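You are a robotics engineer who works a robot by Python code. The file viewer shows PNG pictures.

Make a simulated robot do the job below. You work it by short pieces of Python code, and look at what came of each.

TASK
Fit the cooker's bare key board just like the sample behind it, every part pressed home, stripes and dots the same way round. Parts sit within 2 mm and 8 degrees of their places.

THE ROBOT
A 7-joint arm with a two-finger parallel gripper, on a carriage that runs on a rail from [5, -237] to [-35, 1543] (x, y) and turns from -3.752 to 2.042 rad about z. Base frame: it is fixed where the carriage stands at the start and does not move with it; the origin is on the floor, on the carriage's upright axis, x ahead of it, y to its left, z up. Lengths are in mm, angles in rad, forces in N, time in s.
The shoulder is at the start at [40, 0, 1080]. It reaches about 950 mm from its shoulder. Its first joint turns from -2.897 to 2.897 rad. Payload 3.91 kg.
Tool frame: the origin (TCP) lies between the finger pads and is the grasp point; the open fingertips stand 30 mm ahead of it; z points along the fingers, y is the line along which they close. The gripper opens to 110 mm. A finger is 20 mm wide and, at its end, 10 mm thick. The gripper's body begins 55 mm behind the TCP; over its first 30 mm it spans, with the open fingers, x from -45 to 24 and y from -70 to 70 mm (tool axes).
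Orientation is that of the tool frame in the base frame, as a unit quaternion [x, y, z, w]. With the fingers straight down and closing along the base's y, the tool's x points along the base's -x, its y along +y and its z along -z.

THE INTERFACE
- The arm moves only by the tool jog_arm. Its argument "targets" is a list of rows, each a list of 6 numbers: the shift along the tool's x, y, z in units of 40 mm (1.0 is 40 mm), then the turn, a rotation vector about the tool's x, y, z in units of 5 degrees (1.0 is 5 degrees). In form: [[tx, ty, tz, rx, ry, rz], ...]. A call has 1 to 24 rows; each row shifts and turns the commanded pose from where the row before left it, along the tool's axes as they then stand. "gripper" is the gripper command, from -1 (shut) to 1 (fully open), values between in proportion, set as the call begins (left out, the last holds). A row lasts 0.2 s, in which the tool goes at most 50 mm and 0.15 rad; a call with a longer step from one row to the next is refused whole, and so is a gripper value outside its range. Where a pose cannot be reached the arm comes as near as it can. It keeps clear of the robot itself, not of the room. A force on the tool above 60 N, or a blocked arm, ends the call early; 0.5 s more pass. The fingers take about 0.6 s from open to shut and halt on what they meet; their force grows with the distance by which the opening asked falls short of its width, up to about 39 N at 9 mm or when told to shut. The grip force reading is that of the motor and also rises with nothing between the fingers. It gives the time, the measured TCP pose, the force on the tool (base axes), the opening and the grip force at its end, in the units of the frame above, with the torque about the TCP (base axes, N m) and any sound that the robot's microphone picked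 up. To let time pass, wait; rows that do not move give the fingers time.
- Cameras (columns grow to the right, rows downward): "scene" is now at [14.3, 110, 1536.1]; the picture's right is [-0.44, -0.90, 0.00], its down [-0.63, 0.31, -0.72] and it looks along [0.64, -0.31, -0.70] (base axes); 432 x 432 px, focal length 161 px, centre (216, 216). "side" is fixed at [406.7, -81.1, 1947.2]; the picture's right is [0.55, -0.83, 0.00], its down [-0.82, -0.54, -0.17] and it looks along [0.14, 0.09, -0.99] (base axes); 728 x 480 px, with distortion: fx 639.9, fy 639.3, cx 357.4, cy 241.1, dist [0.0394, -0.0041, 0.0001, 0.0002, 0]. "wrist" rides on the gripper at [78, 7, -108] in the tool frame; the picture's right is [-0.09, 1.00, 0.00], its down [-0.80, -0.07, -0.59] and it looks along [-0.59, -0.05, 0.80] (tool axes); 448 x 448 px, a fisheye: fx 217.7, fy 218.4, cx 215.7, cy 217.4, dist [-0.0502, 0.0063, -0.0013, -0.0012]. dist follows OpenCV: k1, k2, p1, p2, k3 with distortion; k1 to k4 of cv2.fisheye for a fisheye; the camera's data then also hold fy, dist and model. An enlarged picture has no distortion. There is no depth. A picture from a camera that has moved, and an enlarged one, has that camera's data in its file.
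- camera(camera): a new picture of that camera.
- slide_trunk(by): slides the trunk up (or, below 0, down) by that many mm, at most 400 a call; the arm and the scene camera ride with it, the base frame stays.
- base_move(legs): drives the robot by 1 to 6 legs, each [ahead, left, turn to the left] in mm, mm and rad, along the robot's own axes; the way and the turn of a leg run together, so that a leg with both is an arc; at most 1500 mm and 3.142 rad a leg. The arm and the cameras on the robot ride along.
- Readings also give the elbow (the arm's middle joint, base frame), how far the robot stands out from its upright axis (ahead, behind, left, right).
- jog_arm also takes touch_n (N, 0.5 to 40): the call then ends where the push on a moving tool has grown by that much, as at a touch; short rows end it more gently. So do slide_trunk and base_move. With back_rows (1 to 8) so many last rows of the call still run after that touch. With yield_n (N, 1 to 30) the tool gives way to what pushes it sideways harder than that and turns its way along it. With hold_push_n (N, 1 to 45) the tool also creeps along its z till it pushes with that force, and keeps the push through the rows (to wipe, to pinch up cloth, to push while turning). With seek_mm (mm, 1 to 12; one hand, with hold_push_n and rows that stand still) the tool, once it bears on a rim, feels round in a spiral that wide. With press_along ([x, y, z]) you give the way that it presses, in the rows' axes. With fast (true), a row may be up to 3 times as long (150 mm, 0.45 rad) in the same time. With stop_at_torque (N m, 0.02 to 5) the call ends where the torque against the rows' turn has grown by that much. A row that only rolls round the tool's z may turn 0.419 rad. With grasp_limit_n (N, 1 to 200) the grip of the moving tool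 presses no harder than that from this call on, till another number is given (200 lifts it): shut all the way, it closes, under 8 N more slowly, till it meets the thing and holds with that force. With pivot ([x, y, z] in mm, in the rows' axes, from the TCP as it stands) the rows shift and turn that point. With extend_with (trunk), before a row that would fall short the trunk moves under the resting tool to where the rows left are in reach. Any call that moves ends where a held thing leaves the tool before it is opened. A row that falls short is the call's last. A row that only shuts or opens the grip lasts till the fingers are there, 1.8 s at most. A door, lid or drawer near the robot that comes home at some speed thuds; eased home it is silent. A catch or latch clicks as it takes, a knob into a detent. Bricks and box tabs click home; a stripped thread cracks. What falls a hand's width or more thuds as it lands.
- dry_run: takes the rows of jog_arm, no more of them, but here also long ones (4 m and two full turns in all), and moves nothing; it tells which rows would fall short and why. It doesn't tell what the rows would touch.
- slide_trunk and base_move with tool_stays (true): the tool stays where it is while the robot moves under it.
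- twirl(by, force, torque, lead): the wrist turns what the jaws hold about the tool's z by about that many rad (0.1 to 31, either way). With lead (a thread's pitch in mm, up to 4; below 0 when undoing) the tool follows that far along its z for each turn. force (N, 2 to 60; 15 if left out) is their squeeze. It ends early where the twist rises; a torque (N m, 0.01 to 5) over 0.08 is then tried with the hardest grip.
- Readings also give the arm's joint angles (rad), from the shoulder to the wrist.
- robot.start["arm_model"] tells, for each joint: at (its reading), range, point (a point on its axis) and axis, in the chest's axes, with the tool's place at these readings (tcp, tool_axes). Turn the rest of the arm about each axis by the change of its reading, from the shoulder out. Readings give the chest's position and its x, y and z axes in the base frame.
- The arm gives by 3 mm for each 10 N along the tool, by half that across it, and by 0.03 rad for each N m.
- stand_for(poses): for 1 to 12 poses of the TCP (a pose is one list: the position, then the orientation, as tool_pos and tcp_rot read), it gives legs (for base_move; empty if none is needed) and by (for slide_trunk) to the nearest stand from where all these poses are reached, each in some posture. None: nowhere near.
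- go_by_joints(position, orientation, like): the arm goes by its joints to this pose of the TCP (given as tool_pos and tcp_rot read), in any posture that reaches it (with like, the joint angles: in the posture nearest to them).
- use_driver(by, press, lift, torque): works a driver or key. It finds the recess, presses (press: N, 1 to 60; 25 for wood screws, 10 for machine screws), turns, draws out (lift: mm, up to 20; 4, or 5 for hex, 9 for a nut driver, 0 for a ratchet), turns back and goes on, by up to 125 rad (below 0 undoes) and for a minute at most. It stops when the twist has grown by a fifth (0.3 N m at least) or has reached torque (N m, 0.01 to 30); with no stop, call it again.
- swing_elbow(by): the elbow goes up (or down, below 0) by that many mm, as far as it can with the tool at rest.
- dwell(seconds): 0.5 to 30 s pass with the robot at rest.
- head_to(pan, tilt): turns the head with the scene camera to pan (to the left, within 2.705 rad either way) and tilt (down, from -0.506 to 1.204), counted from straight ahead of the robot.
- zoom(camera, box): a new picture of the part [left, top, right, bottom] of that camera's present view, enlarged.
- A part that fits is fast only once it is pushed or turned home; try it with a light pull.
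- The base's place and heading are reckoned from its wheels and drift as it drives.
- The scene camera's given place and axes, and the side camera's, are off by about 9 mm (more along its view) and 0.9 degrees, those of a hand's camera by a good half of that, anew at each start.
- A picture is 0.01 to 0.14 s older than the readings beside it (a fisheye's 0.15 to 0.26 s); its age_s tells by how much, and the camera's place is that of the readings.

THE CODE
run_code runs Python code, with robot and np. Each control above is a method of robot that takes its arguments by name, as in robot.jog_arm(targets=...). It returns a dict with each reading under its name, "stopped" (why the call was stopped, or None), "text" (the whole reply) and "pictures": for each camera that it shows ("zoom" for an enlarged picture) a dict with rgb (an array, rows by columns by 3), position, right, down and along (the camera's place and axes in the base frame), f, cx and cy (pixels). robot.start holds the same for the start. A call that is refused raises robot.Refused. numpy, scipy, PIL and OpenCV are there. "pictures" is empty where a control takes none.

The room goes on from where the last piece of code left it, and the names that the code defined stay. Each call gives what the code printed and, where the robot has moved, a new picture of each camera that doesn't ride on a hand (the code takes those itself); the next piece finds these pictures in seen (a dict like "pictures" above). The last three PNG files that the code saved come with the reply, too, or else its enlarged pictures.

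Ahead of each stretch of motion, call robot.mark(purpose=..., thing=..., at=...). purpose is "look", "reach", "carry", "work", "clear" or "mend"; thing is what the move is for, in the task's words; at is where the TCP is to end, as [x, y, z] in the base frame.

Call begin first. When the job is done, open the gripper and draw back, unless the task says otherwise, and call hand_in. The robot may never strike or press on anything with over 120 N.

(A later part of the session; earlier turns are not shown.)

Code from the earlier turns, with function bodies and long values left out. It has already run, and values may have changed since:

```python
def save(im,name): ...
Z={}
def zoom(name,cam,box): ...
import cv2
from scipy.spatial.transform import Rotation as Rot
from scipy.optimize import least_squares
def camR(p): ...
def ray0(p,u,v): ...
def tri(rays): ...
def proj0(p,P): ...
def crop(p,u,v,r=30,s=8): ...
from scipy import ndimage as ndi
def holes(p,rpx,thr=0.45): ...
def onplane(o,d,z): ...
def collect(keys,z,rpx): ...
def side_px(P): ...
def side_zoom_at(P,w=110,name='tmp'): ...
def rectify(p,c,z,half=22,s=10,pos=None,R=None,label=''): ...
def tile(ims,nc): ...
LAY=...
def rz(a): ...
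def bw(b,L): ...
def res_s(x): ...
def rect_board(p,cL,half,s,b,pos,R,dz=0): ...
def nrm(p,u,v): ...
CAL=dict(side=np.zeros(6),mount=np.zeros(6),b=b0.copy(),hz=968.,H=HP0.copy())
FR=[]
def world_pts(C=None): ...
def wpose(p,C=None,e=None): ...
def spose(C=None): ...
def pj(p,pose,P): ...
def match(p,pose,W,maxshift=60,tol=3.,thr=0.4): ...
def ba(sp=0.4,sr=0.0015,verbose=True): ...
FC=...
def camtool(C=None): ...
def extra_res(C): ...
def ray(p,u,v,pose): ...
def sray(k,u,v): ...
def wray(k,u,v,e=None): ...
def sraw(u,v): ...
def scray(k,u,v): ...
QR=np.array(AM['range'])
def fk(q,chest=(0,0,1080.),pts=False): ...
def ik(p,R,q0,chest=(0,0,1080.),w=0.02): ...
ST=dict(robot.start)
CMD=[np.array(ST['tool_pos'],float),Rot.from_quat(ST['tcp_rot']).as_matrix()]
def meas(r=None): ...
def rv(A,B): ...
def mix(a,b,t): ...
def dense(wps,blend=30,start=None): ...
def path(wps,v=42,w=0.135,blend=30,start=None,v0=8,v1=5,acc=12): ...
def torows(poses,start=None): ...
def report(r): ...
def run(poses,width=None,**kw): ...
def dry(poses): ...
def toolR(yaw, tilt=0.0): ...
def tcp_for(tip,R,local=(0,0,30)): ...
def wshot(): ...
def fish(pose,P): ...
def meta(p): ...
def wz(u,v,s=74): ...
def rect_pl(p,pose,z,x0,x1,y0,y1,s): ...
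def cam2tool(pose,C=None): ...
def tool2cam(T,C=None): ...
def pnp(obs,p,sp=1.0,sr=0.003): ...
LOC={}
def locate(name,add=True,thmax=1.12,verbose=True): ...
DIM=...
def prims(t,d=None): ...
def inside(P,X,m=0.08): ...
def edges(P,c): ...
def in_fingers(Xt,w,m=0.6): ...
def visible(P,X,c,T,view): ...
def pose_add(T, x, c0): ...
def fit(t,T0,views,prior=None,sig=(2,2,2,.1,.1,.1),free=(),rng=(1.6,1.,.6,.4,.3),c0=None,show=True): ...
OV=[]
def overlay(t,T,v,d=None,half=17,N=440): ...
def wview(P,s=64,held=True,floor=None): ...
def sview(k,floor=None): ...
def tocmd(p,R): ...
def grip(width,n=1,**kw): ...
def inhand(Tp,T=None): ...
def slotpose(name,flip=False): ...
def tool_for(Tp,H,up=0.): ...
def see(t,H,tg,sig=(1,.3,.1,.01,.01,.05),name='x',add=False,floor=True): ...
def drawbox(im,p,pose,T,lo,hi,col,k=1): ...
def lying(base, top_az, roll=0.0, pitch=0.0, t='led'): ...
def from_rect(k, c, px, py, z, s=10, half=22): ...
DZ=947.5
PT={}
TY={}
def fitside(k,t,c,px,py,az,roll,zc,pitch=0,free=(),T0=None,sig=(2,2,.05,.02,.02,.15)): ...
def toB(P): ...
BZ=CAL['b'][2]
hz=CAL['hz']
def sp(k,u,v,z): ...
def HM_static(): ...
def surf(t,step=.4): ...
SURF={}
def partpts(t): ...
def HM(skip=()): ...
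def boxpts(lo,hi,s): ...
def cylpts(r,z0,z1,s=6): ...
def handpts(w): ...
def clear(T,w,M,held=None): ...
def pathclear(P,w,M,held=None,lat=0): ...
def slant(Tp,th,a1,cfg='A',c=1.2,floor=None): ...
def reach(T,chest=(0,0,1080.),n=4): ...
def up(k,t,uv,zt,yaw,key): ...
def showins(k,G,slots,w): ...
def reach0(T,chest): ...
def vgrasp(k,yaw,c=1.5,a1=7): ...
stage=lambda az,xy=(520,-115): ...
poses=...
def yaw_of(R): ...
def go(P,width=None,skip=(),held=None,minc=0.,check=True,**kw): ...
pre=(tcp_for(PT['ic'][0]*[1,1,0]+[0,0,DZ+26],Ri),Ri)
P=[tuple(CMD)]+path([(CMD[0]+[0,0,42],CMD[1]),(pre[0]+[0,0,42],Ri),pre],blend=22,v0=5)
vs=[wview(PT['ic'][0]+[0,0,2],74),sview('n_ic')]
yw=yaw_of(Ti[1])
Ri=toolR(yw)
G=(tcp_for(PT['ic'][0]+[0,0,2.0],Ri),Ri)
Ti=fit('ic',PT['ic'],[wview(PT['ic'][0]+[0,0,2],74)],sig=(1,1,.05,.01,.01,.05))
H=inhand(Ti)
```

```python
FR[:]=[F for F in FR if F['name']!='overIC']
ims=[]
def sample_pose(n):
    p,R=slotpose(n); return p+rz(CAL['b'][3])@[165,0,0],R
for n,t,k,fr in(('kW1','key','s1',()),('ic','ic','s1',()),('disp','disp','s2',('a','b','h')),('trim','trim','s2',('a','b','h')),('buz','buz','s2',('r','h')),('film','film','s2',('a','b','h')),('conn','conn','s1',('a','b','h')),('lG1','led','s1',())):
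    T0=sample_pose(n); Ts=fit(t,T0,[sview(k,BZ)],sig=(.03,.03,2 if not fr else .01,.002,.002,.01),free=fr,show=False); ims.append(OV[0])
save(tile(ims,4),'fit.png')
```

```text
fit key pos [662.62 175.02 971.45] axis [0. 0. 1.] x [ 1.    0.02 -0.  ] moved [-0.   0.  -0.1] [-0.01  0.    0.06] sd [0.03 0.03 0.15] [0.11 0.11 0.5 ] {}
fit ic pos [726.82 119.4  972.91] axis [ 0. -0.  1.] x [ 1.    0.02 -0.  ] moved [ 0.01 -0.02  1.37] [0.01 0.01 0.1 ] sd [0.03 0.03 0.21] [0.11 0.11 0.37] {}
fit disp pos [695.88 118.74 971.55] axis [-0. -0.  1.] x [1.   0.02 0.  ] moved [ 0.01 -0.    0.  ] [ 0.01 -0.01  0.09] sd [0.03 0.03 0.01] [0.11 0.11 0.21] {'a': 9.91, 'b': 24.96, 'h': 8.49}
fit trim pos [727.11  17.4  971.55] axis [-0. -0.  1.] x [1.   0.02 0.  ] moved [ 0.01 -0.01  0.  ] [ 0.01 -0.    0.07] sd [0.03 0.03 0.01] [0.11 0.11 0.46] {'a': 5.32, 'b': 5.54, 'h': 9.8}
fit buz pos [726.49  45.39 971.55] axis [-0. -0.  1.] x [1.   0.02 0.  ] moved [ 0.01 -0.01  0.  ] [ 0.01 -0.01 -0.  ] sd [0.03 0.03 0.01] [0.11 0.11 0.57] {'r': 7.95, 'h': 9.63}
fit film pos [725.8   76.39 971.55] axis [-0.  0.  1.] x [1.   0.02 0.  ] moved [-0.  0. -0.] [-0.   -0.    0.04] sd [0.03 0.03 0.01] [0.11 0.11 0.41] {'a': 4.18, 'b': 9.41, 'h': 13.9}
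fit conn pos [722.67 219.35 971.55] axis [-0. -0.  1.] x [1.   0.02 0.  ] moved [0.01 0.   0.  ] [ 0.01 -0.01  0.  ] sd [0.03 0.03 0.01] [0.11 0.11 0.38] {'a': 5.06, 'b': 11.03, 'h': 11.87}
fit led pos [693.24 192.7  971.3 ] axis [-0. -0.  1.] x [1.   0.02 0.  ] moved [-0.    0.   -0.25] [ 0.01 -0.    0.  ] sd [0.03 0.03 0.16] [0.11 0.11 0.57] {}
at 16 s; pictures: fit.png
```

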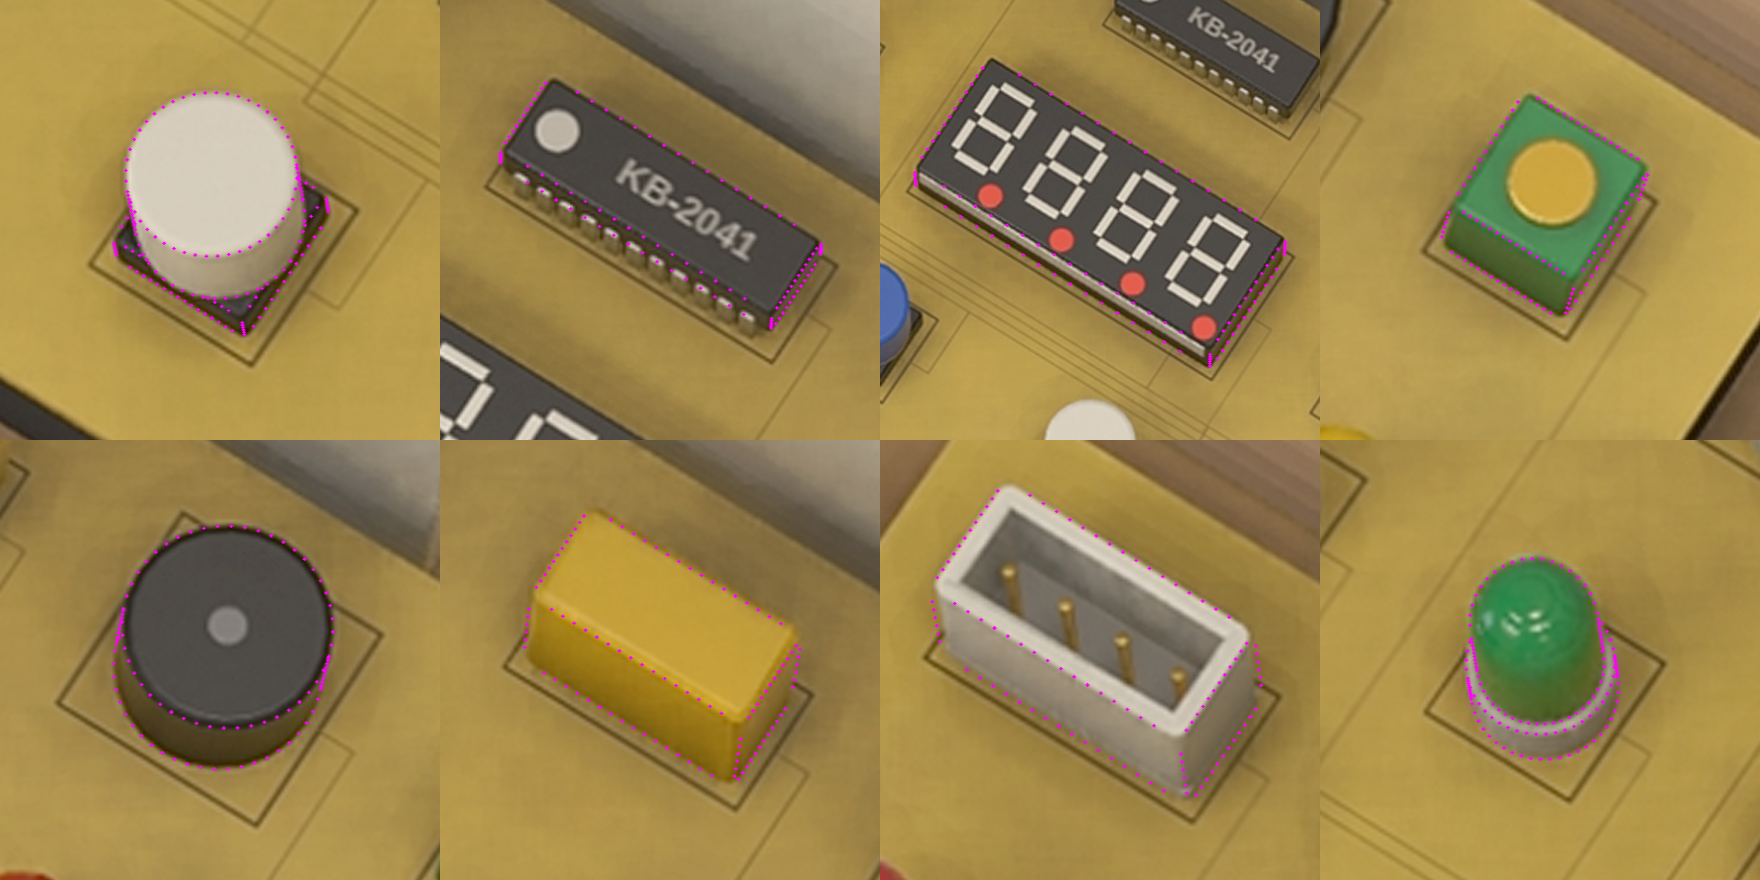

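```python
DIM['ic'].update(a=4.3,b=14.96,z0=3.75,h=7.95); DIM['disp'].update(a=9.9,b=24.96,h=8.5); DIM['trim'].update(a=5.45,b=5.5,h=9.8); DIM['buz'].update(r=7.95,h=9.8); DIM['film'].update(a=4.,b=9.4,h=14.5); DIM['conn'].update(a=4.8,b=10.95,h=12.)
def toolrect(v,zt,xr,yr,s=24):
    # view of the plane z=zt of the tool frame; up = tool +x, right = tool +y
    Y,X=np.meshgrid(np.arange(-yr,yr,1/s)+.5/s,xr[1]-np.arange(0,xr[1]-xr[0],1/s)-.5/s); T=LOC['T']
    q=(np.stack([X,Y,np.full_like(X,zt)],-1)@T[1].T+T[0]-v['pose'][0])@v['pose'][1]; p=v['p']
    im=cv2.remap(p['rgb'],(p['f']*q[...,0]/q[...,2]+p['cx']-.5).astype(np.float32),(p['f']*q[...,1]/q[...,2]+p['cy']-.5).astype(np.float32),cv2.INTER_CUBIC)
    im=(255*(im/255.)**.7).astype(np.uint8)
    for x in range(int(np.ceil(xr[0])),int(xr[1])+1): cv2.line(im,(0,int((xr[1]-x)*s)),(14 if x%5==0 else 7,int((xr[1]-x)*s)),(0,0,0),1); 
    for y in range(-int(yr),int(yr)+1): cv2.line(im,(int((y+yr)*s),0),(int((y+yr)*s),14 if y%5==0 else 7),(0,0,0),1)
    return im
v=wview(PT['ic'][0],64); T=LOC['T']; zt=T[0][2]-DZ
save(np.vstack([toolrect(v,zt,(-4,8),18,30),toolrect(v,zt-13.6,(-7,7),18,30)]),'a.png'); print(zt)
```

```text
35.961762304161766
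at 16 s; pictures: a.png
```

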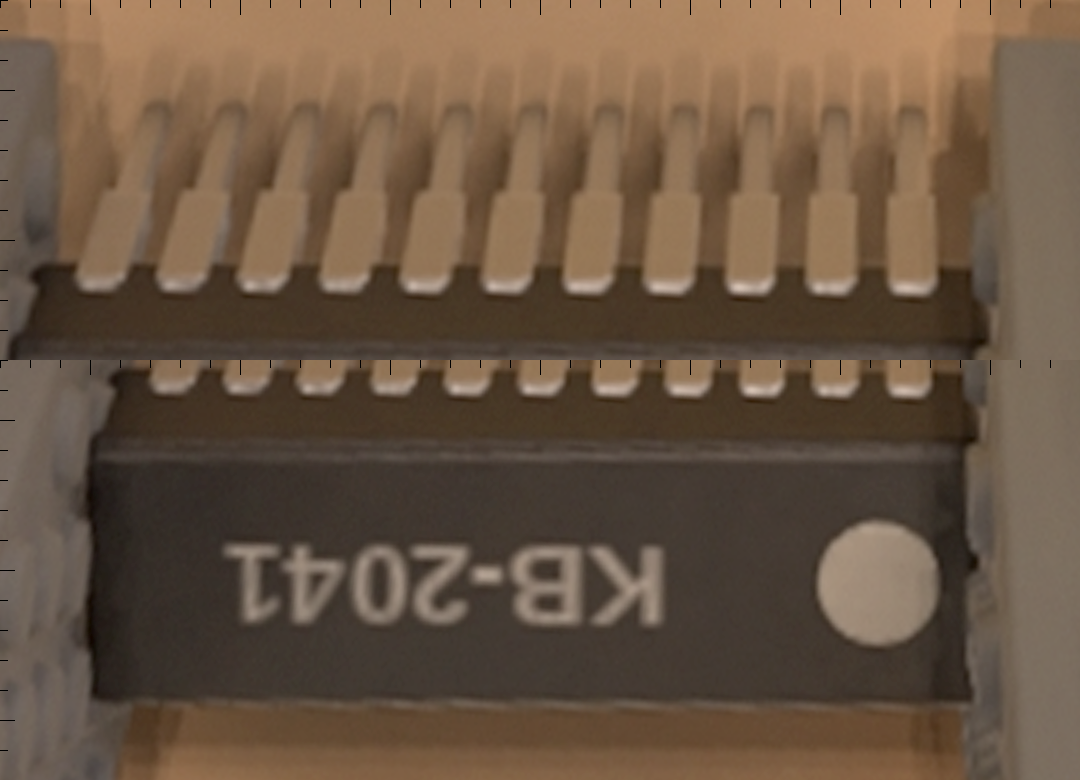

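```python
RH=np.diag([-1.,1,-1]); H=(np.array([-0.15,-0.25,30.26]),RH@rz(np.radians(0.2)))
def still(P,n=1): return list(P)+[P[-1]]*n
tg=slotpose('ic'); hov=tocmd(*tool_for(tg,H,8.))
P=still(path([(CMD[0]+[0,0,56],CMD[1]),(hov[0]+[0,0,30],hov[1]),hov],blend=22,v0=5))
robot.mark(purpose='carry',thing='chip KB-2041',at=list(map(float,tool_for(tg,H)[0])))
go(P,skip=['ic'],held=('ic',H))
T=locate('hovIC'); Tp=(T[0]+T[1]@H[0],T[1]@H[1]); print('to target',tg[0]-Tp[0],np.degrees(Rot.from_matrix(tg[1]@Tp[1].T).as_rotvec()))
v=wview(Tp[0],64); save(toolrect(v,35.96,(-7,11),18,24),'a.png')
```

```text
rows 9 clear {'fing': (8.6, 7.7), 'body': (84.6, 0.0), 'motor': (51.6, 0.0), 'cam': (109.1, 0.0), 'wrist': (115.6, 0.0), 'part': (9.7, 7.7)}
t 17.9 pos [ 563.3  117.2 1009.8] d_cmd [-0.05  0.78 -0.36] [-0.17 -0.02 -0.05] F [1.1, 0.9, -0.9] w 28.8 38.9 q [-0.04  0.53  0.25  1.67 -0.16  0.96  0.32] chest [-0.2, 0.2, 1080.7] 
    joints allow a turn about the tool's z of: [3.665, -4.014]
hovIC holes 43 rms 0.16 e [0.53 0.52 1.05] [0.   0.05 0.13] sd [0.06 0.02 0.02] | true-cmd [-1.15  0.83  1.22] [-0.3  -0.06 -0.01]
to target [-0.46 -1.03 -9.58] [ 0.36 -0.08  0.1 ]
at 18 s; pictures: scene, side, a.png
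```

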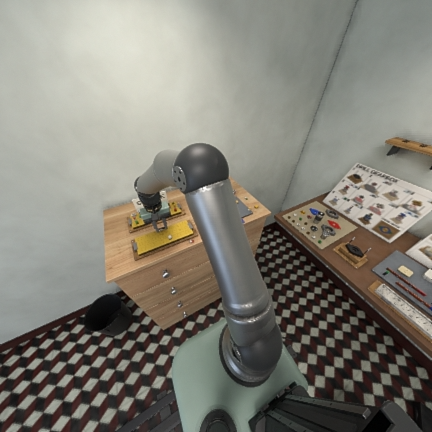

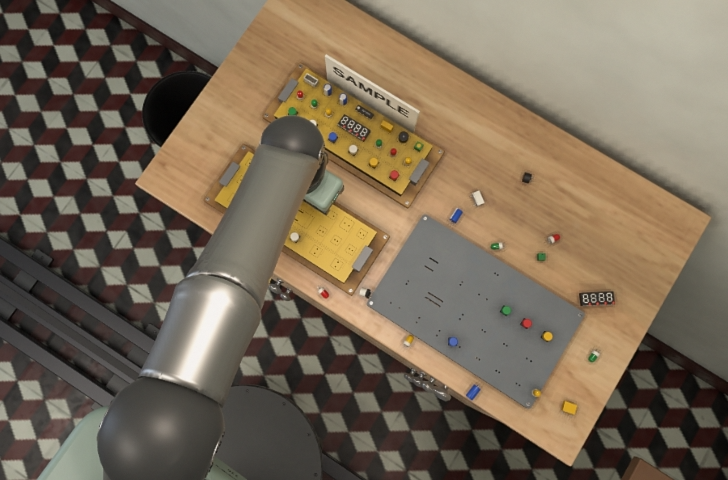

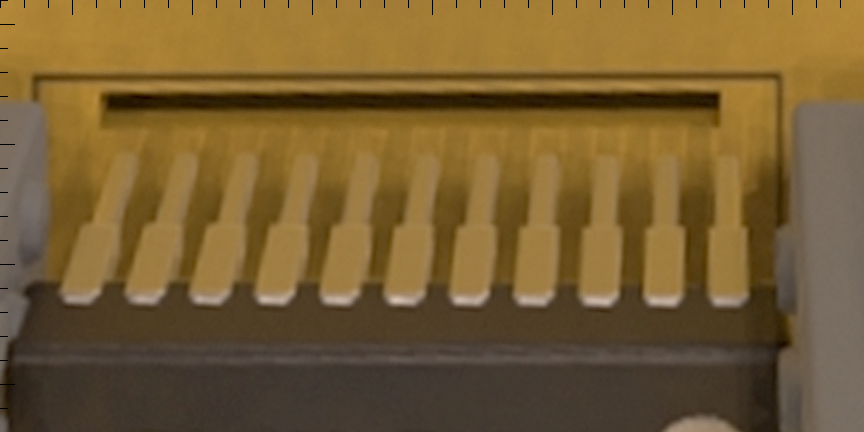

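```python
def settle(s=0.5):
    r=robot.dwell(seconds=s); ST.clear(); ST.update(r)
settle(); report(ST); FR[:]=[F for F in FR if F['name']!='hovIC']
T=locate('hovIC'); Tp=(T[0]+T[1]@H[0],T[1]@H[1]); print('to target',tg[0]-Tp[0],np.degrees(Rot.from_matrix(tg[1]@Tp[1].T).as_rotvec()))
save(np.zeros((8,8,3)),'a.png')
```

```text
t 18.4 pos [ 563.2  116.9 1010.1] d_cmd [-0.15  0.48 -0.06] [-0.17 -0.02 -0.05] F [-0.2, -0.2, -0.6] w 28.8 38.9 q [-0.04  0.53  0.25  1.67 -0.16  0.97  0.32] chest [-0.2, 0.2, 1080.7] 
    mean force: [-0.21, 0.1, 0.13]
hovIC holes 43 rms 0.13 e [ 0.48 -0.08 -0.7 ] [0.03 0.03 0.12] sd [0.06 0.02 0.02] | true-cmd [-1.27  0.02 -0.12] [-0.27 -0.07 -0.05]
to target [-0.35 -0.23 -8.24] [ 0.33 -0.06  0.14]
at 18 s; pictures: scene, side, a.png
```

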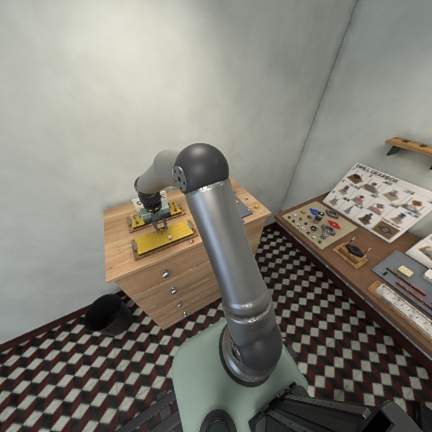

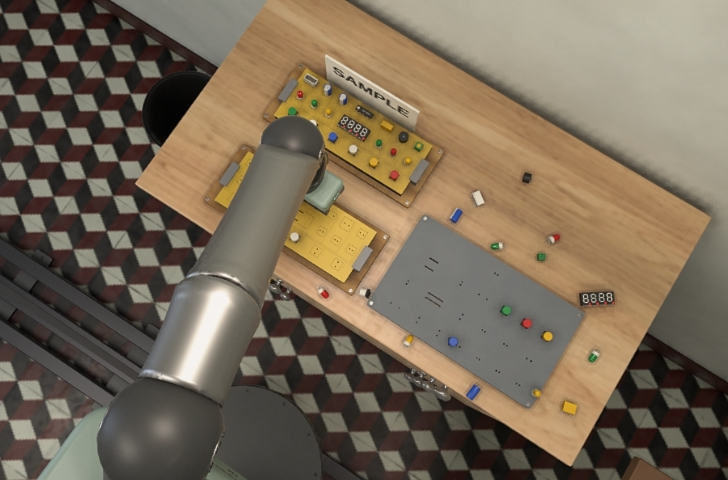

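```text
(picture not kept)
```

```python
def still(P,n=3): return list(P)+[P[-1]]*n
SEAT={}
def seat_cmd(Tp,tg,rot=True):
    # commanded pose that puts the held part (now at Tp) on its place
    T=LOC['T']; Hh=inhand(Tp); I=tool_for(tg,Hh) if rot else (T[0]+tg[0]-Tp[0],T[1]); return tocmd(*I)
def enter(S,h0,h1=2.0,tn=5.):
    SEAT['S']=S
    P=[(S[0]+[0,0,z],S[1]) for z in np.r_[h0-.2,np.linspace(h0-1.,h1,max(2,int((h0-h1)/1.6)+1))]]
    return run(P,touch_n=tn)
def give(R,F): 
    f=R.T@np.array(F,float); return R@(f*[.16,.16,.33])
def press(F=20.,h1=2.):
    S=SEAT['S']; d=give(S[1],[0,0,-F]); a=CMD[0].copy(); b=S[0]+d+[0,0,-.3]
    return run([(a+(b-a)*t,S[1]) for t in(.3,.6,.85,1,1)])
def pull(F=3.):
    S=SEAT['S']; a=CMD[0].copy(); b=S[0]+give(S[1],[0,0,F])+[0,0,-.2]
    return run([(a+(b-a)*t,S[1]) for t in(.6,1,1,1)])
def snapped(r): return 'snap' in r['text'] or 'click' in r['text']
S=seat_cmd(Tp,tg)
robot.mark(purpose='work',thing='press the chip home',at=list(map(float,S[0])))
r=enter(S,Tp[0][2]-tg[0][2])
if not r['stopped']:
    r=press(20)
    if snapped(r): pull()
T=locate('x',add=False); Tp=(T[0]+T[1]@H[0],T[1]@H[1]); print('to target',tg[0]-Tp[0])
v=wview(Tp[0],64); save(toolrect(v,T[0][2]-BZ,(-7,11),18,24),'a.png')
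```

```text
t 19.9 pos [ 562.8  115.9 1005.4] d_cmd [-0.17 -0.12  1.48] [-0.15 -0.3  -0.08] F [-0.9, 0.4, 3.7] w 28.8 39.0 q [-0.03  0.53  0.25  1.68 -0.15  0.95  0.32] chest [-0.4, 0.2, 1080.8] 
    joints allow a turn about the tool's z of: [3.665, -4.014]
t 21.0 pos [ 562.3  117.5 1004. ] d_cmd [-0.67  1.47  8.98] [-0.27 -0.3  -0.08] F [-0.7, -0.4, 20.9] w 28.8 38.9 q [-0.04  0.54  0.25  1.68 -0.16  0.94  0.32] chest [-1.0, 0.3, 1080.1] 
    joints allow a turn about the tool's z of: [3.665, -4.014]
x holes 41 rms 0.18 e [ 0.68 -0.46 -0.4 ] [0.02 0.07 0.01] sd [0.07 0.02 0.03] | true-cmd [-1.09  0.1   9.04] [-0.31 -0.34 -0.18]
to target [-0.32 -0.07 -2.26]
at 21 s; pictures: scene, side, a.png
```

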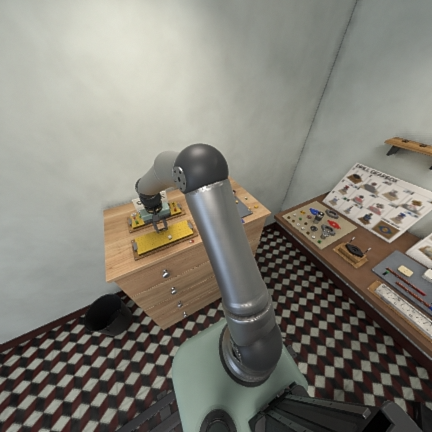

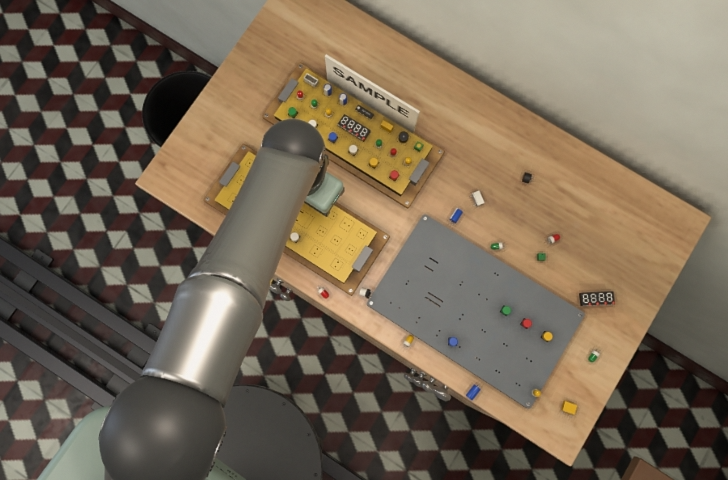

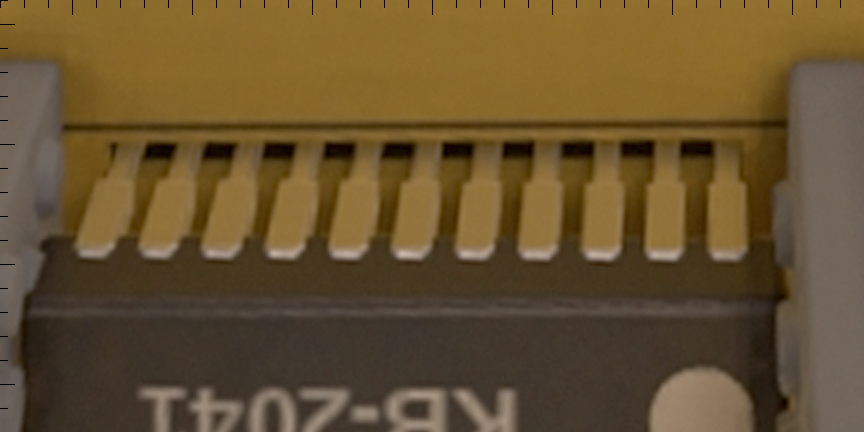

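```python
def edge_y(v,x,z,y0):
    # where the pad's inner edge shows, along the tool line (x,*,z)
    T=v['tool']; ys=y0+np.arange(-2.5,2.5,.02); pr=0
    for dz in(0,-1,-2):
        uv=pj(v['p'],v['pose'],np.c_[np.full_like(ys,x),ys,np.full_like(ys,z+dz)]@T[1].T+T[0])-.5
        pr=pr+cv2.remap(v['p']['rgb'].astype(np.float32),uv[None,:,0].astype(np.float32),uv[None,:,1].astype(np.float32),cv2.INTER_CUBIC)[0]
    pr=ndi.gaussian_filter1d(pr[:,0]-pr[:,2],4); return ys[np.abs(np.gradient(pr)).argmax()]
T=LOC['T']
yl,yr=edge_y(v,10,28.5,-15),edge_y(v,10,28.5,15); print('now',ST['gripper_width'],yl,yr,yr-yl)
for k,y0 in(('wfL2',-55),('wfR2',55)):
    pose=wpose(Z[k]); vv=dict(p=Z[k],pose=pose,tool=cam2tool(pose)); print(k,edge_y(vv,10,28.5,y0))
```

```text
now 28.8 -14.419999999999998 14.740000000000002 29.16
wfL2 -53.739999999999995
wfR2 54.6
at 21 s; pictures: none, as the robot has not moved
```

```python
def toolrect2(v,zt,xr,yr,s=24):
    Y,X=np.meshgrid(np.arange(yr[0],yr[1],1/s)+.5/s,xr[1]-np.arange(0,xr[1]-xr[0],1/s)-.5/s); T=v['tool']
    q=(np.stack([X,Y,np.full_like(X,zt)],-1)@T[1].T+T[0]-v['pose'][0])@v['pose'][1]; p=v['p']
    im=cv2.remap(p['rgb'],(p['f']*q[...,0]/q[...,2]+p['cx']-.5).astype(np.float32),(p['f']*q[...,1]/q[...,2]+p['cy']-.5).astype(np.float32),cv2.INTER_CUBIC)
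    im=(255*(im/255.)**.7).astype(np.uint8)
    for x in range(int(np.ceil(xr[0])),int(xr[1])+1): cv2.line(im,(0,int((xr[1]-x)*s)),(14 if x%5==0 else 7,int((xr[1]-x)*s)),(0,0,0),1)
    for y in range(int(np.ceil(yr[0])),int(yr[1])+1): cv2.line(im,(int((y-yr[0])*s),0),(int((y-yr[0])*s),14 if y%5==0 else 7),(0,0,0),1)
    return im
ims=[]
for k,yr in(('wfL2',(-60,-50)),('wfR2',(50,60))):
    pose=wpose(Z[k]); ims.append(toolrect2(dict(p=Z[k],pose=pose,tool=cam2tool(pose)),30,(-12,12),yr,30))
ims+=[toolrect2(v,30,(-12,12),yr,30) for yr in((-20,-10),(10,20))]
save(tile(ims,4),'a.png')
```

```text
at 21 s; pictures: a.png
```

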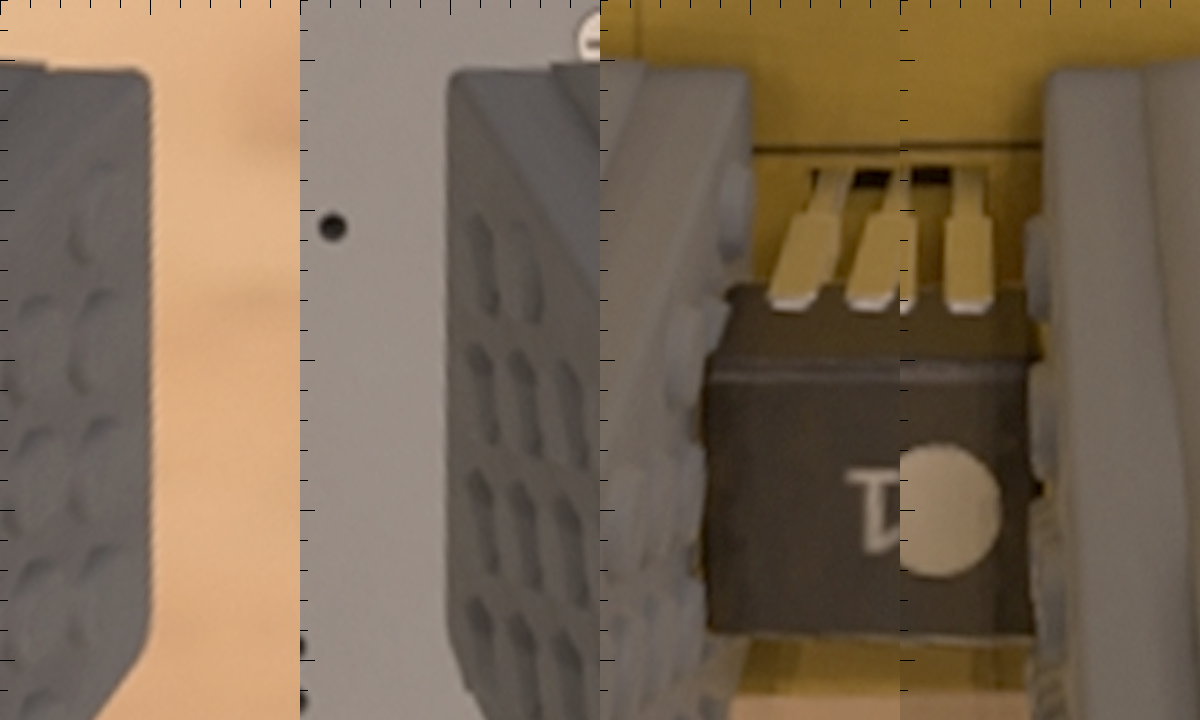

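```python
FC=[(n,(np.sign(p[0])*9.8,np.sign(p[1])*55.72,30)) for n,p in FC]
# exact corners from the rectified views (old tool frame)
oo,RR=camtool(); FC=[]
for x in(9.63,-9.63):
    for y,yt in((-54.93,-55.72),(54.9,55.72)):
        q=(np.array([x,y,30.])-oo)@RR; FC.append((q[:2]/q[2],(x*1.0146,yt,30)))
def extra_res(C):
    o,R=camtool(C); q=(np.array([c[1] for c in FC])-o)@R
    return ((q[:,:2]/q[:,2:]-np.array([c[0] for c in FC]))*1320/1.2).ravel()
def recal(**kw):
    global DZ,BZ,hz
    b=CAL['b'].copy(); ba(sp=0.8,sr=0.0015,**kw); n=CAL['b']; Rd=rz(n[3]-b[3])
    for k,T in PT.items(): PT[k]=(Rd@(T[0]-b[:3])+n[:3],Rd@T[1])
    DZ+=n[2]-b[2]; BZ=n[2]; hz=CAL['hz']; print('DZ',DZ,'cam',camtool()[0])
recal(verbose=False); T=locate('x',add=False)
S=SEAT['S']; robot.mark(purpose='mend',thing='regrip the chip higher and press it home',at=list(map(float,S[0]+[0,0,2.5])))
a=CMD[0].copy(); b=S[0]+[0,0,2.0]
run([(a+(b-a)*t,S[1]) for t in(.5,1,1)])
run([(b,S[1]),(b+[0,0,1.4],S[1]),(b+[0,0,2.6],S[1]),(b+[0,0,2.6],S[1])],width=35)
grip(0)
T=locate('regripIC'); tg=slotpose('ic')
v=wview(tg[0],64); save(toolrect(v,T[0][2]-BZ,(-7,11),18,24),'a.png'); print('tips over board',T[0][2]-30-BZ)
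```

```text
side [ 1.38  4.86 -0.32] [-0.01  0.13 -0.57] sd [0.67 0.57 0.42]
mount [ 4.01 -0.1  -5.35] [ 0.52  0.1  -0.46] sd [0.18 0.14 0.21] [0.04 0.06 0.06]
board [528.76 115.15 973.91] 1.2521719074382194 sd [0.43 0.38 0.39] holder z 959.8344508147305
DZ 949.8687464152705 cam [  80.89   11.27 -112.25]
x holes 41 rms 0.16 e [ 0.71 -0.48 -0.1 ] [ 0.01  0.06 -0.02] sd [0.07 0.02 0.03] | true-cmd [-1.04  0.02  9.36] [-0.32 -0.35 -0.2 ]
t 21.7 pos [ 562.4  117.5 1004. ] d_cmd [-0.57  1.48  0.08] [-0.27 -0.19 -0.08] F [0.7, -0.3, 0.2] w 28.8 38.9 q [-0.04  0.53  0.25  1.68 -0.15  0.95  0.32] chest [0.4, 0.3, 1078.6] 
    joints allow a turn about the tool's z of: [3.665, -4.014]
t 22.9 pos [ 562.7  116.2 1006.5] d_cmd [-0.27  0.18 -0.02] [-0.15 -0.19 -0.08] F [-0.3, -0.1, -1.5] w 34.8 0.0 q [-0.04  0.53  0.25  1.68 -0.15  0.95  0.32] chest [0.3, 0.3, 1078.9] 
    joints allow a turn about the tool's z of: [3.665, -4.014]
t 23.5 pos [ 562.7  116.2 1006.5] d_cmd [-0.27  0.18 -0.02] [-0.15 -0.19 -0.08] F [-0.9, -0.8, 0.0] w 28.9 38.8 q [-0.04  0.53  0.25  1.68 -0.15  0.95  0.32] chest [0.4, 0.3, 1078.9] 
    mean force: [-0.19, -0.3, -0.16] | joints allow a turn about the tool's z of: [3.665, -4.014]
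regripIC holes 42 rms 0.16 e [ 0.57 -0.81  0.16] [-0.04  0.07 -0.01] sd [0.06 0.02 0.03] | true-cmd [-1.16 -0.01  0.61] [-0.27 -0.2  -0.21]
tips over board 3.2205371411270107
at 24 s; pictures: scene, side, a.png
```

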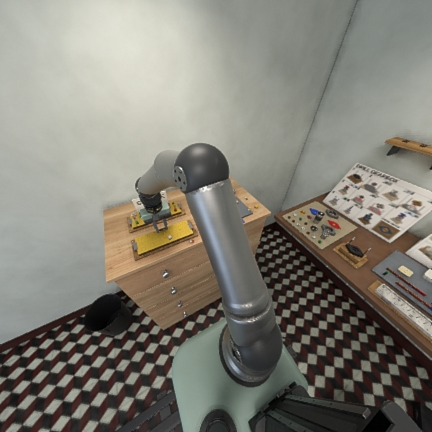

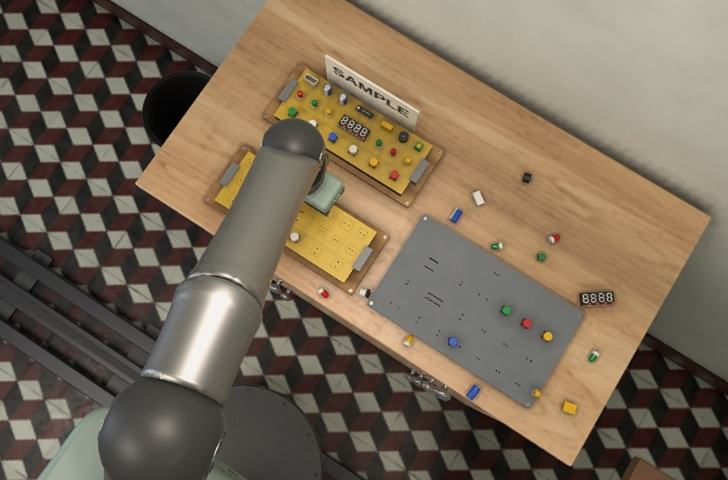

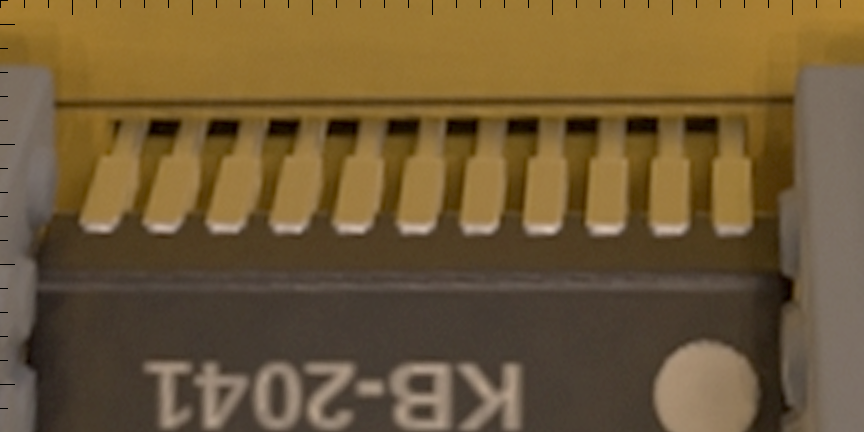

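```python
SEAT['S']=(CMD[0]+[0,0,-2.7],CMD[1])
robot.mark(purpose='work',thing='press the chip home',at=list(map(float,SEAT['S'][0])))
r=press(22)
if snapped(r): pull()
T=locate('x',add=False)
v=wview(tg[0],64); save(toolrect(v,T[0][2]-BZ,(-7,11),18,24),'a.png'); print('tips over board',T[0][2]-30-BZ)
```

```text
t 24.6 pos [ 563.7  116.6 1004.4] d_cmd [0.73 0.57 8.14] [-0.27 -0.19 -0.08] F [-3.9, 0.0, 18.3] w 28.9 39.5 q [-0.04  0.54  0.24  1.68 -0.15  0.95  0.32] chest [-0.4, 1.0, 1079.5] 
    joints allow a turn about the tool's z of: [3.665, -4.014] | heard: snap
t 25.5 pos [ 563.8  116.7 1004.4] d_cmd [ 0.83  0.69 -0.21] [-0.27  0.04 -0.19] F [-2.1, -2.2, 0.1] w 28.9 39.0 q [-0.01  0.54  0.28  1.68 -0.18  0.95  0.34] chest [-0.7, -0.7, 1079.0] 
    mean force: [-1.5, -1.63, 0.16] | joints allow a turn about the tool's z of: [3.665, -4.014]
x holes 41 rms 0.14 e [0.73 0.24 0.45] [ 0.1  -0.01  0.01] sd [0.07 0.02 0.03] | true-cmd [-1.13  0.13 -0.18] [-0.34 -0.13 -0.21]
tips over board 0.5134519084139129
at 26 s; pictures: scene, side, a.png
```

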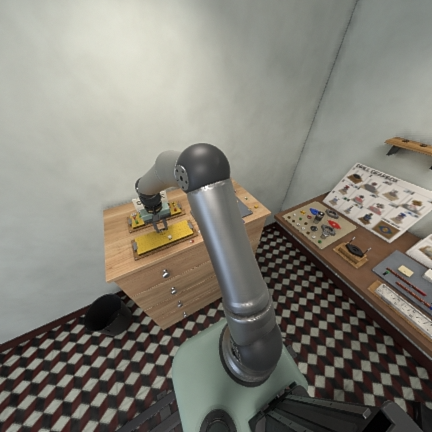

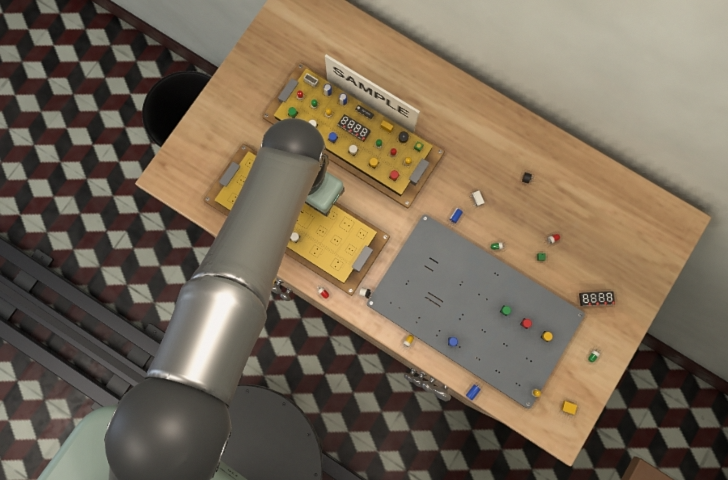

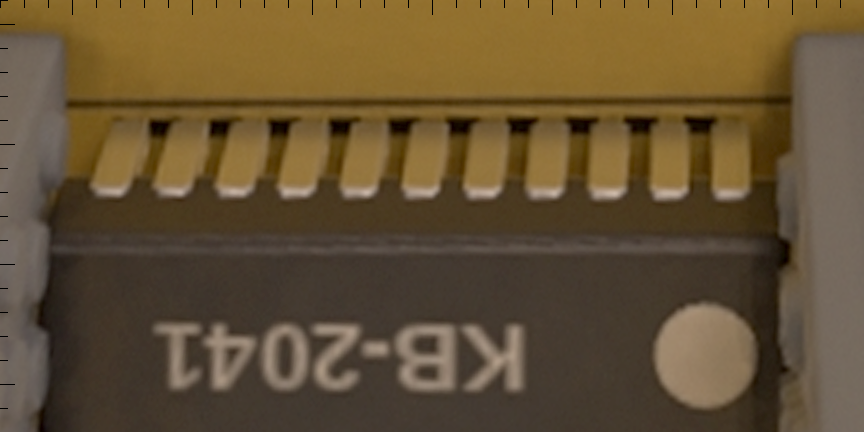

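```python
PT['ic']=slotpose('ic')
def chest(): return np.array(ST['chest position'],float)
def ikpath(P,q0=None):
    q=np.array(ST['joint angles'] if q0 is None else q0,float); Q=[];E=[]
    for T in P:
        q,ep,er=ik(T[0],T[1],q,chest()); Q.append(q);E.append(ep+100*er)
    return np.array(Q),max(E)
def swing(T1,qhint,h0=22,h1=22,arc=25,n=4,start=None,q0=None,**kw):
    s=start or tuple(CMD); q0=np.array(ST['joint angles'] if q0 is None else q0,float)
    A=(s[0]+[0,0,h0],s[1]); B=(T1[0]+[0,0,h1],T1[1])
    qa=ik(*A,q0,chest())[0]; qb,ep,er=ik(*B,np.array(qhint,float),chest()); print('to q',qb,'err %.1f'%(ep+100*er))
    W=[A]; ta=A[0]+A[1]@[0,0,30]; tb=B[0]+B[1]@[0,0,30]
    for t in np.linspace(0,1,n+2)[1:-1]:
        R=fk(qa+(qb-qa)*t,chest())[1]; u,_,vt=np.linalg.svd(R); R=u@vt
        W.append((tcp_for(ta+(tb-ta)*t+[0,0,arc*np.sin(np.pi*t)**.6],R),R))
    W+=[B,T1] if h1>0 else [T1]
    P=path(W,blend=40,start=s,**{**dict(v0=6),**kw}); Q,e=ikpath(P,q0)
    print('path err %.1f'%e,'max step',abs(np.diff(Q,axis=0)).max(0),'end',Q[-1]); return P
def slant_for(k,th,gap=1.0,cfg='A',c=0.9,floor=None):
    # a1 so that the other fingertip corner stays 'gap' above the board when the part is home
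    G=slant(PT[k],th,12,cfg,c,floor); s=1 if cfg=='A' else -1
    a2=(PT[k][1].T@(G[0]+G[1]@[10.*s,0,30]-PT[k][0]))[2]; a1=12+gap-a2; print('a1 %.1f'%a1)
    return slant(PT[k],th,a1,cfg,c,floor)
G=slant_for('ledR2',60); pre=tocmd(G[0]+[0,0,20],G[1])
P=[tuple(CMD)]+swing(pre,[0.44,0.52,0,2.18,1.14,1.16,0.47],h0=28,h1=14,arc=22)
print(pathclear(P,36,HM(['ic'])),len(P))
```

```text
a1 11.7
to q [ 0.46  0.45 -0.01  2.17  1.12  1.23  0.54] err 0.0
path err 0.0 max step [0.04 0.02 0.01 0.07 0.09 0.06 0.04] end [0.62 0.49 0.19 2.17 1.07 1.14 0.55]
{'fing': (0.6, 0.0), 'body': (40.0, 19.7), 'motor': (31.6, 19.7), 'cam': (115.3, 0.0), 'wrist': (60.2, 19.7)} 20
at 26 s; pictures: none, as the robot has not moved
```

```python
robot.mark(purpose='reach',thing='red LED at the front edge',at=list(map(float,G[0])))
go(still(P),width=35,skip=['ic'])
T=locate('overR2')
def lyfit(k,side=True,free=(),**kw):
    vs=[wview(PT[k][0]+PT[k][1]@[0,0,4],56)]+([sview('n_'+k)] if side else [])
    return fit(TY[k],PT[k],vs,**{**dict(sig=(1.5,1.5,1.5,.15,.15,.15),free=free),**kw})
Tl=lyfit('ledR2')
```

```text
rows 23 clear {'fing': (0.6, 0.0), 'body': (40.0, 19.7), 'motor': (31.6, 19.7), 'cam': (115.3, 0.0), 'wrist': (60.2, 19.7)}
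t 30.5 pos [449.  -11.7 993.9] d_cmd [ 0.14 -0.18 -0.71] [-0.07  0.03  0.25] F [0.7, 0.2, -0.8] w 34.7 0.0 q [0.62 0.49 0.17 2.17 1.07 1.15 0.54] chest [-0.7, -0.5, 1079.1] 
    mean force: [0.22, -0.27, -0.21] | joints allow a turn about the tool's z of: [2.443, -5.411]
overR2 holes 34 rms 0.09 e [ 0.93 -0.83  0.76] [ 0.02 -0.09 -0.07] sd [0.08 0.03 0.09] | true-cmd [-1.28 -0.92  0.13] [-0.27  0.04  0.15]
fit led pos [455.6   20.4  956.49] axis [-0.24 -0.97 -0.1 ] x [ 0.88 -0.17 -0.45] moved [0.03 0.15 0.61] [ 2.76 -0.68  0.13] sd [0.04 0.04 0.14] [0.5  1.06 0.26] {}
at 31 s; pictures: scene, side, fit.png
```

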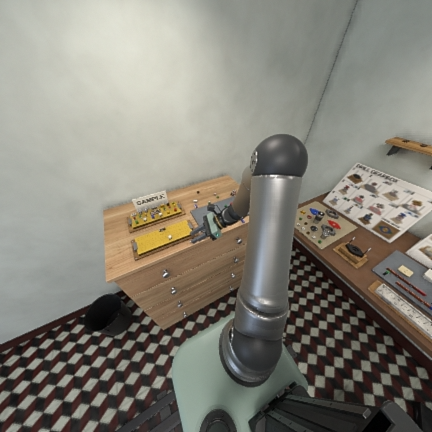

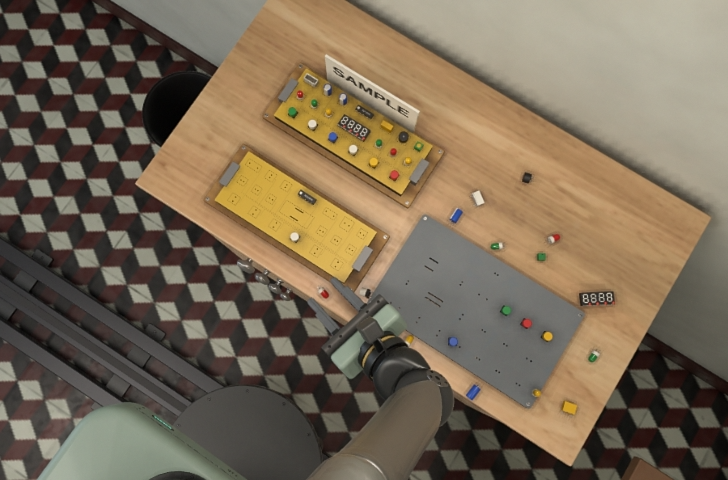

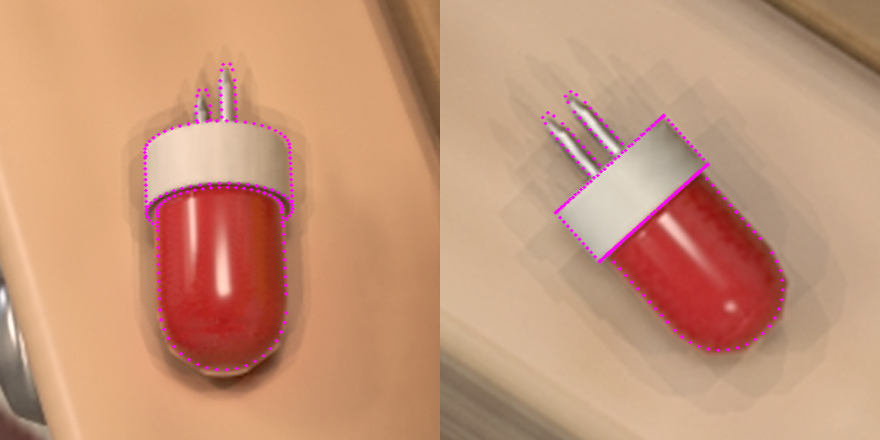

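```python
DZ=950.4; PL=6.1; PT['ledR2']=Tl; SURF.clear()
HM0=HM_static()+0.45
def slotpose(name,flip=False):
    c={'ic':(31.95,0),'disp':(1.0,0)}.get(name) or LAY[name][0]
    return bw(CAL['b'],c)[0]+[0,0,.3],rz(CAL['b'][3]+np.pi*flip)
def descend(G,width,k,v=12,slow=4.):
    g=tocmd(*G); P=path([(g[0]+[0,0,9],g[1]),(g[0]+[0,0,slow],g[1])],v=v,blend=6,v1=4)
    P+=[(g[0]+[0,0,z],g[1]) for z in(slow/2,.6,0)]
    print('clear at grasp',clear(G,width,HM([k])))
    return run(P,width=width,touch_n=4.)
G=slant_for('ledR2',62,gap=0.9,c=0.8)
r=descend(G,17,'ledR2')
if not r['stopped']:
    grip(0); T=locate('gripR2')
    Tl=lyfit('ledR2',side=False,sig=(1.5,1.5,.3,.1,.1,.1)); H=inhand(Tl); print(H[0],'corner over desk',(T[0]+T[1]@[-10,0,30])[2]-DZ)
```

```text
a1 11.5
clear at grasp {'fing': 0.8, 'body': 17.5, 'motor': 8.6, 'cam': 124.5, 'wrist': 38.8}
t 32.1 pos [448.8 -11.3 975.8] d_cmd [-0.12 -0.24  1.82] [-0.14  0.09 -0.04] F [0.6, -0.2, 0.4] w 16.8 0.1 q [0.63 0.56 0.18 2.18 1.11 1.14 0.47] chest [-0.6, -0.5, 1079.1] 
    joints allow a turn about the tool's z of: [2.618, -5.411]
t 32.6 pos [448.3 -11.  975.8] d_cmd [-0.62  0.06  1.82] [-0.14  0.09 -0.04] F [-0.2, -0.6, 0.1] w 8.2 38.8 q [0.63 0.56 0.18 2.18 1.11 1.14 0.47] chest [-0.6, -0.5, 1079.1] 
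    mean force: [-0.1, 0.17, 0.03] | joints allow a turn about the tool's z of: [2.618, -5.411]
gripR2 holes 34 rms 0.14 e [ 0.15  0.19 -0.28] [ 0.07 -0.08  0.06] sd [0.07 0.03 0.08] | true-cmd [-1.92 -0.31  0.42] [-0.11  0.14  0.01]
fit led pos [454.77  20.58 956.19] axis [-0.24 -0.97 -0.07] x [ 0.87 -0.19 -0.45] moved [-0.89  0.17  0.02] [-2.06  0.35 -0.43] sd [0.19 0.22 0.29] [2.27 2.57 1.01] {}
[-0.73 -0.12 37.58] corner over desk 1.1389742566608447
at 33 s; pictures: scene, side, fit.png
```

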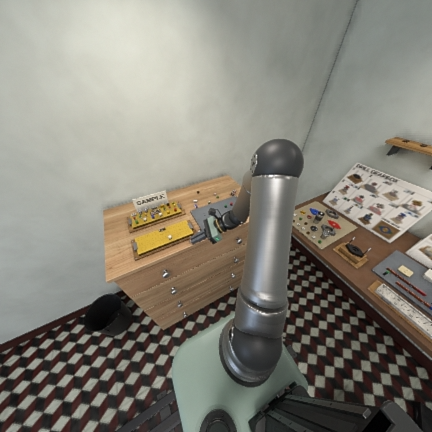

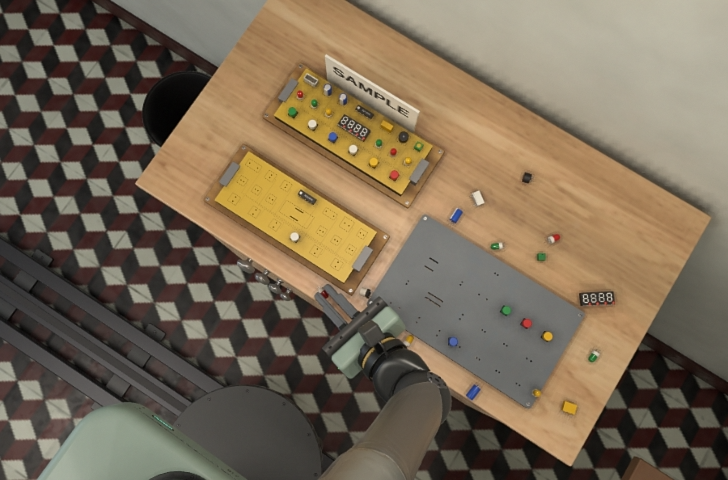

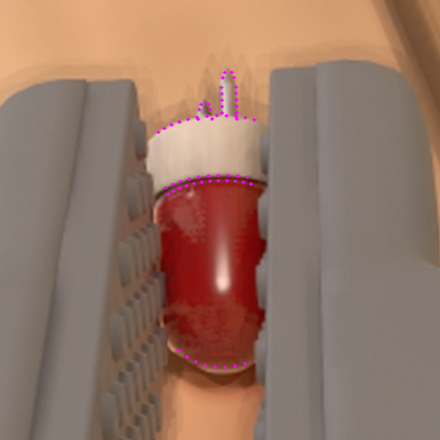

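```python
def slive(P,floor=None):
    return dict(p=side_zoom_at(P),pose=spose(),tool=LOC['T'],w=ST['gripper_width']+1.2,floor=floor)
def heldfit(t,H,side=True,sig=(.6,.6,.6,.08,.08,.08),floor=None,s=48,**kw):
    T=LOC['T']; Tp=(T[0]+T[1]@H[0],T[1]@H[1]); c=Tp[0]+Tp[1]@[0,0,3]
    vs=[wview(c,s,floor=floor)]+([slive(c,floor)] if side else [])
    Tq=fit(t,Tp,vs,sig=sig,**kw); Hn=inhand(Tq)
    print('in hand',Hn[0],'change',Hn[0]-H[0],np.degrees(Rot.from_matrix(Hn[1]@H[1].T).as_rotvec()),'corners along the part',[round(float((Hn[1].T@(np.array([s_,0,30.])-Hn[0]))[2]),2) for s_ in(10,-10)])
    return Tq,Hn
Tl,H=heldfit('led',H)
for s,fl in(('lR2',0),('lR1',0)):
    I=tool_for(slotpose(s,fl),H); print(s,clear(I,16,HM(['ledR2'])),reach0(I,chest()))
```

```text
fit led pos [454.79  20.56 956.28] axis [-0.24 -0.97 -0.07] x [ 0.87 -0.18 -0.45] moved [ 0.05 -0.03  0.05] [0.28 0.1  0.27] sd [0.12 0.12 0.18] [1.31 1.07 0.57] {}
in hand [-0.66 -0.1  37.52] change [ 0.07  0.02 -0.06] [0.32 0.25 0.02] corners along the part [0.77, 11.32]
lR2 {'fing': 0.6, 'body': 54.2, 'motor': 93.3, 'cam': 60.4, 'wrist': 93.9} (array([-0.35,  0.4 , -0.  ,  1.98, -0.78,  0.84,  1.98]), np.float64(3.9192044430652414e-13))
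lR1 {'fing': -3.9, 'body': 82.4, 'motor': 88.8, 'cam': 81.7, 'wrist': 117.7} (array([-0.66,  0.57, -0.  ,  1.69, -0.63,  1.08,  2.1 ]), np.float64(2.664143821014298e-13))
at 33 s; pictures: fit.png
```

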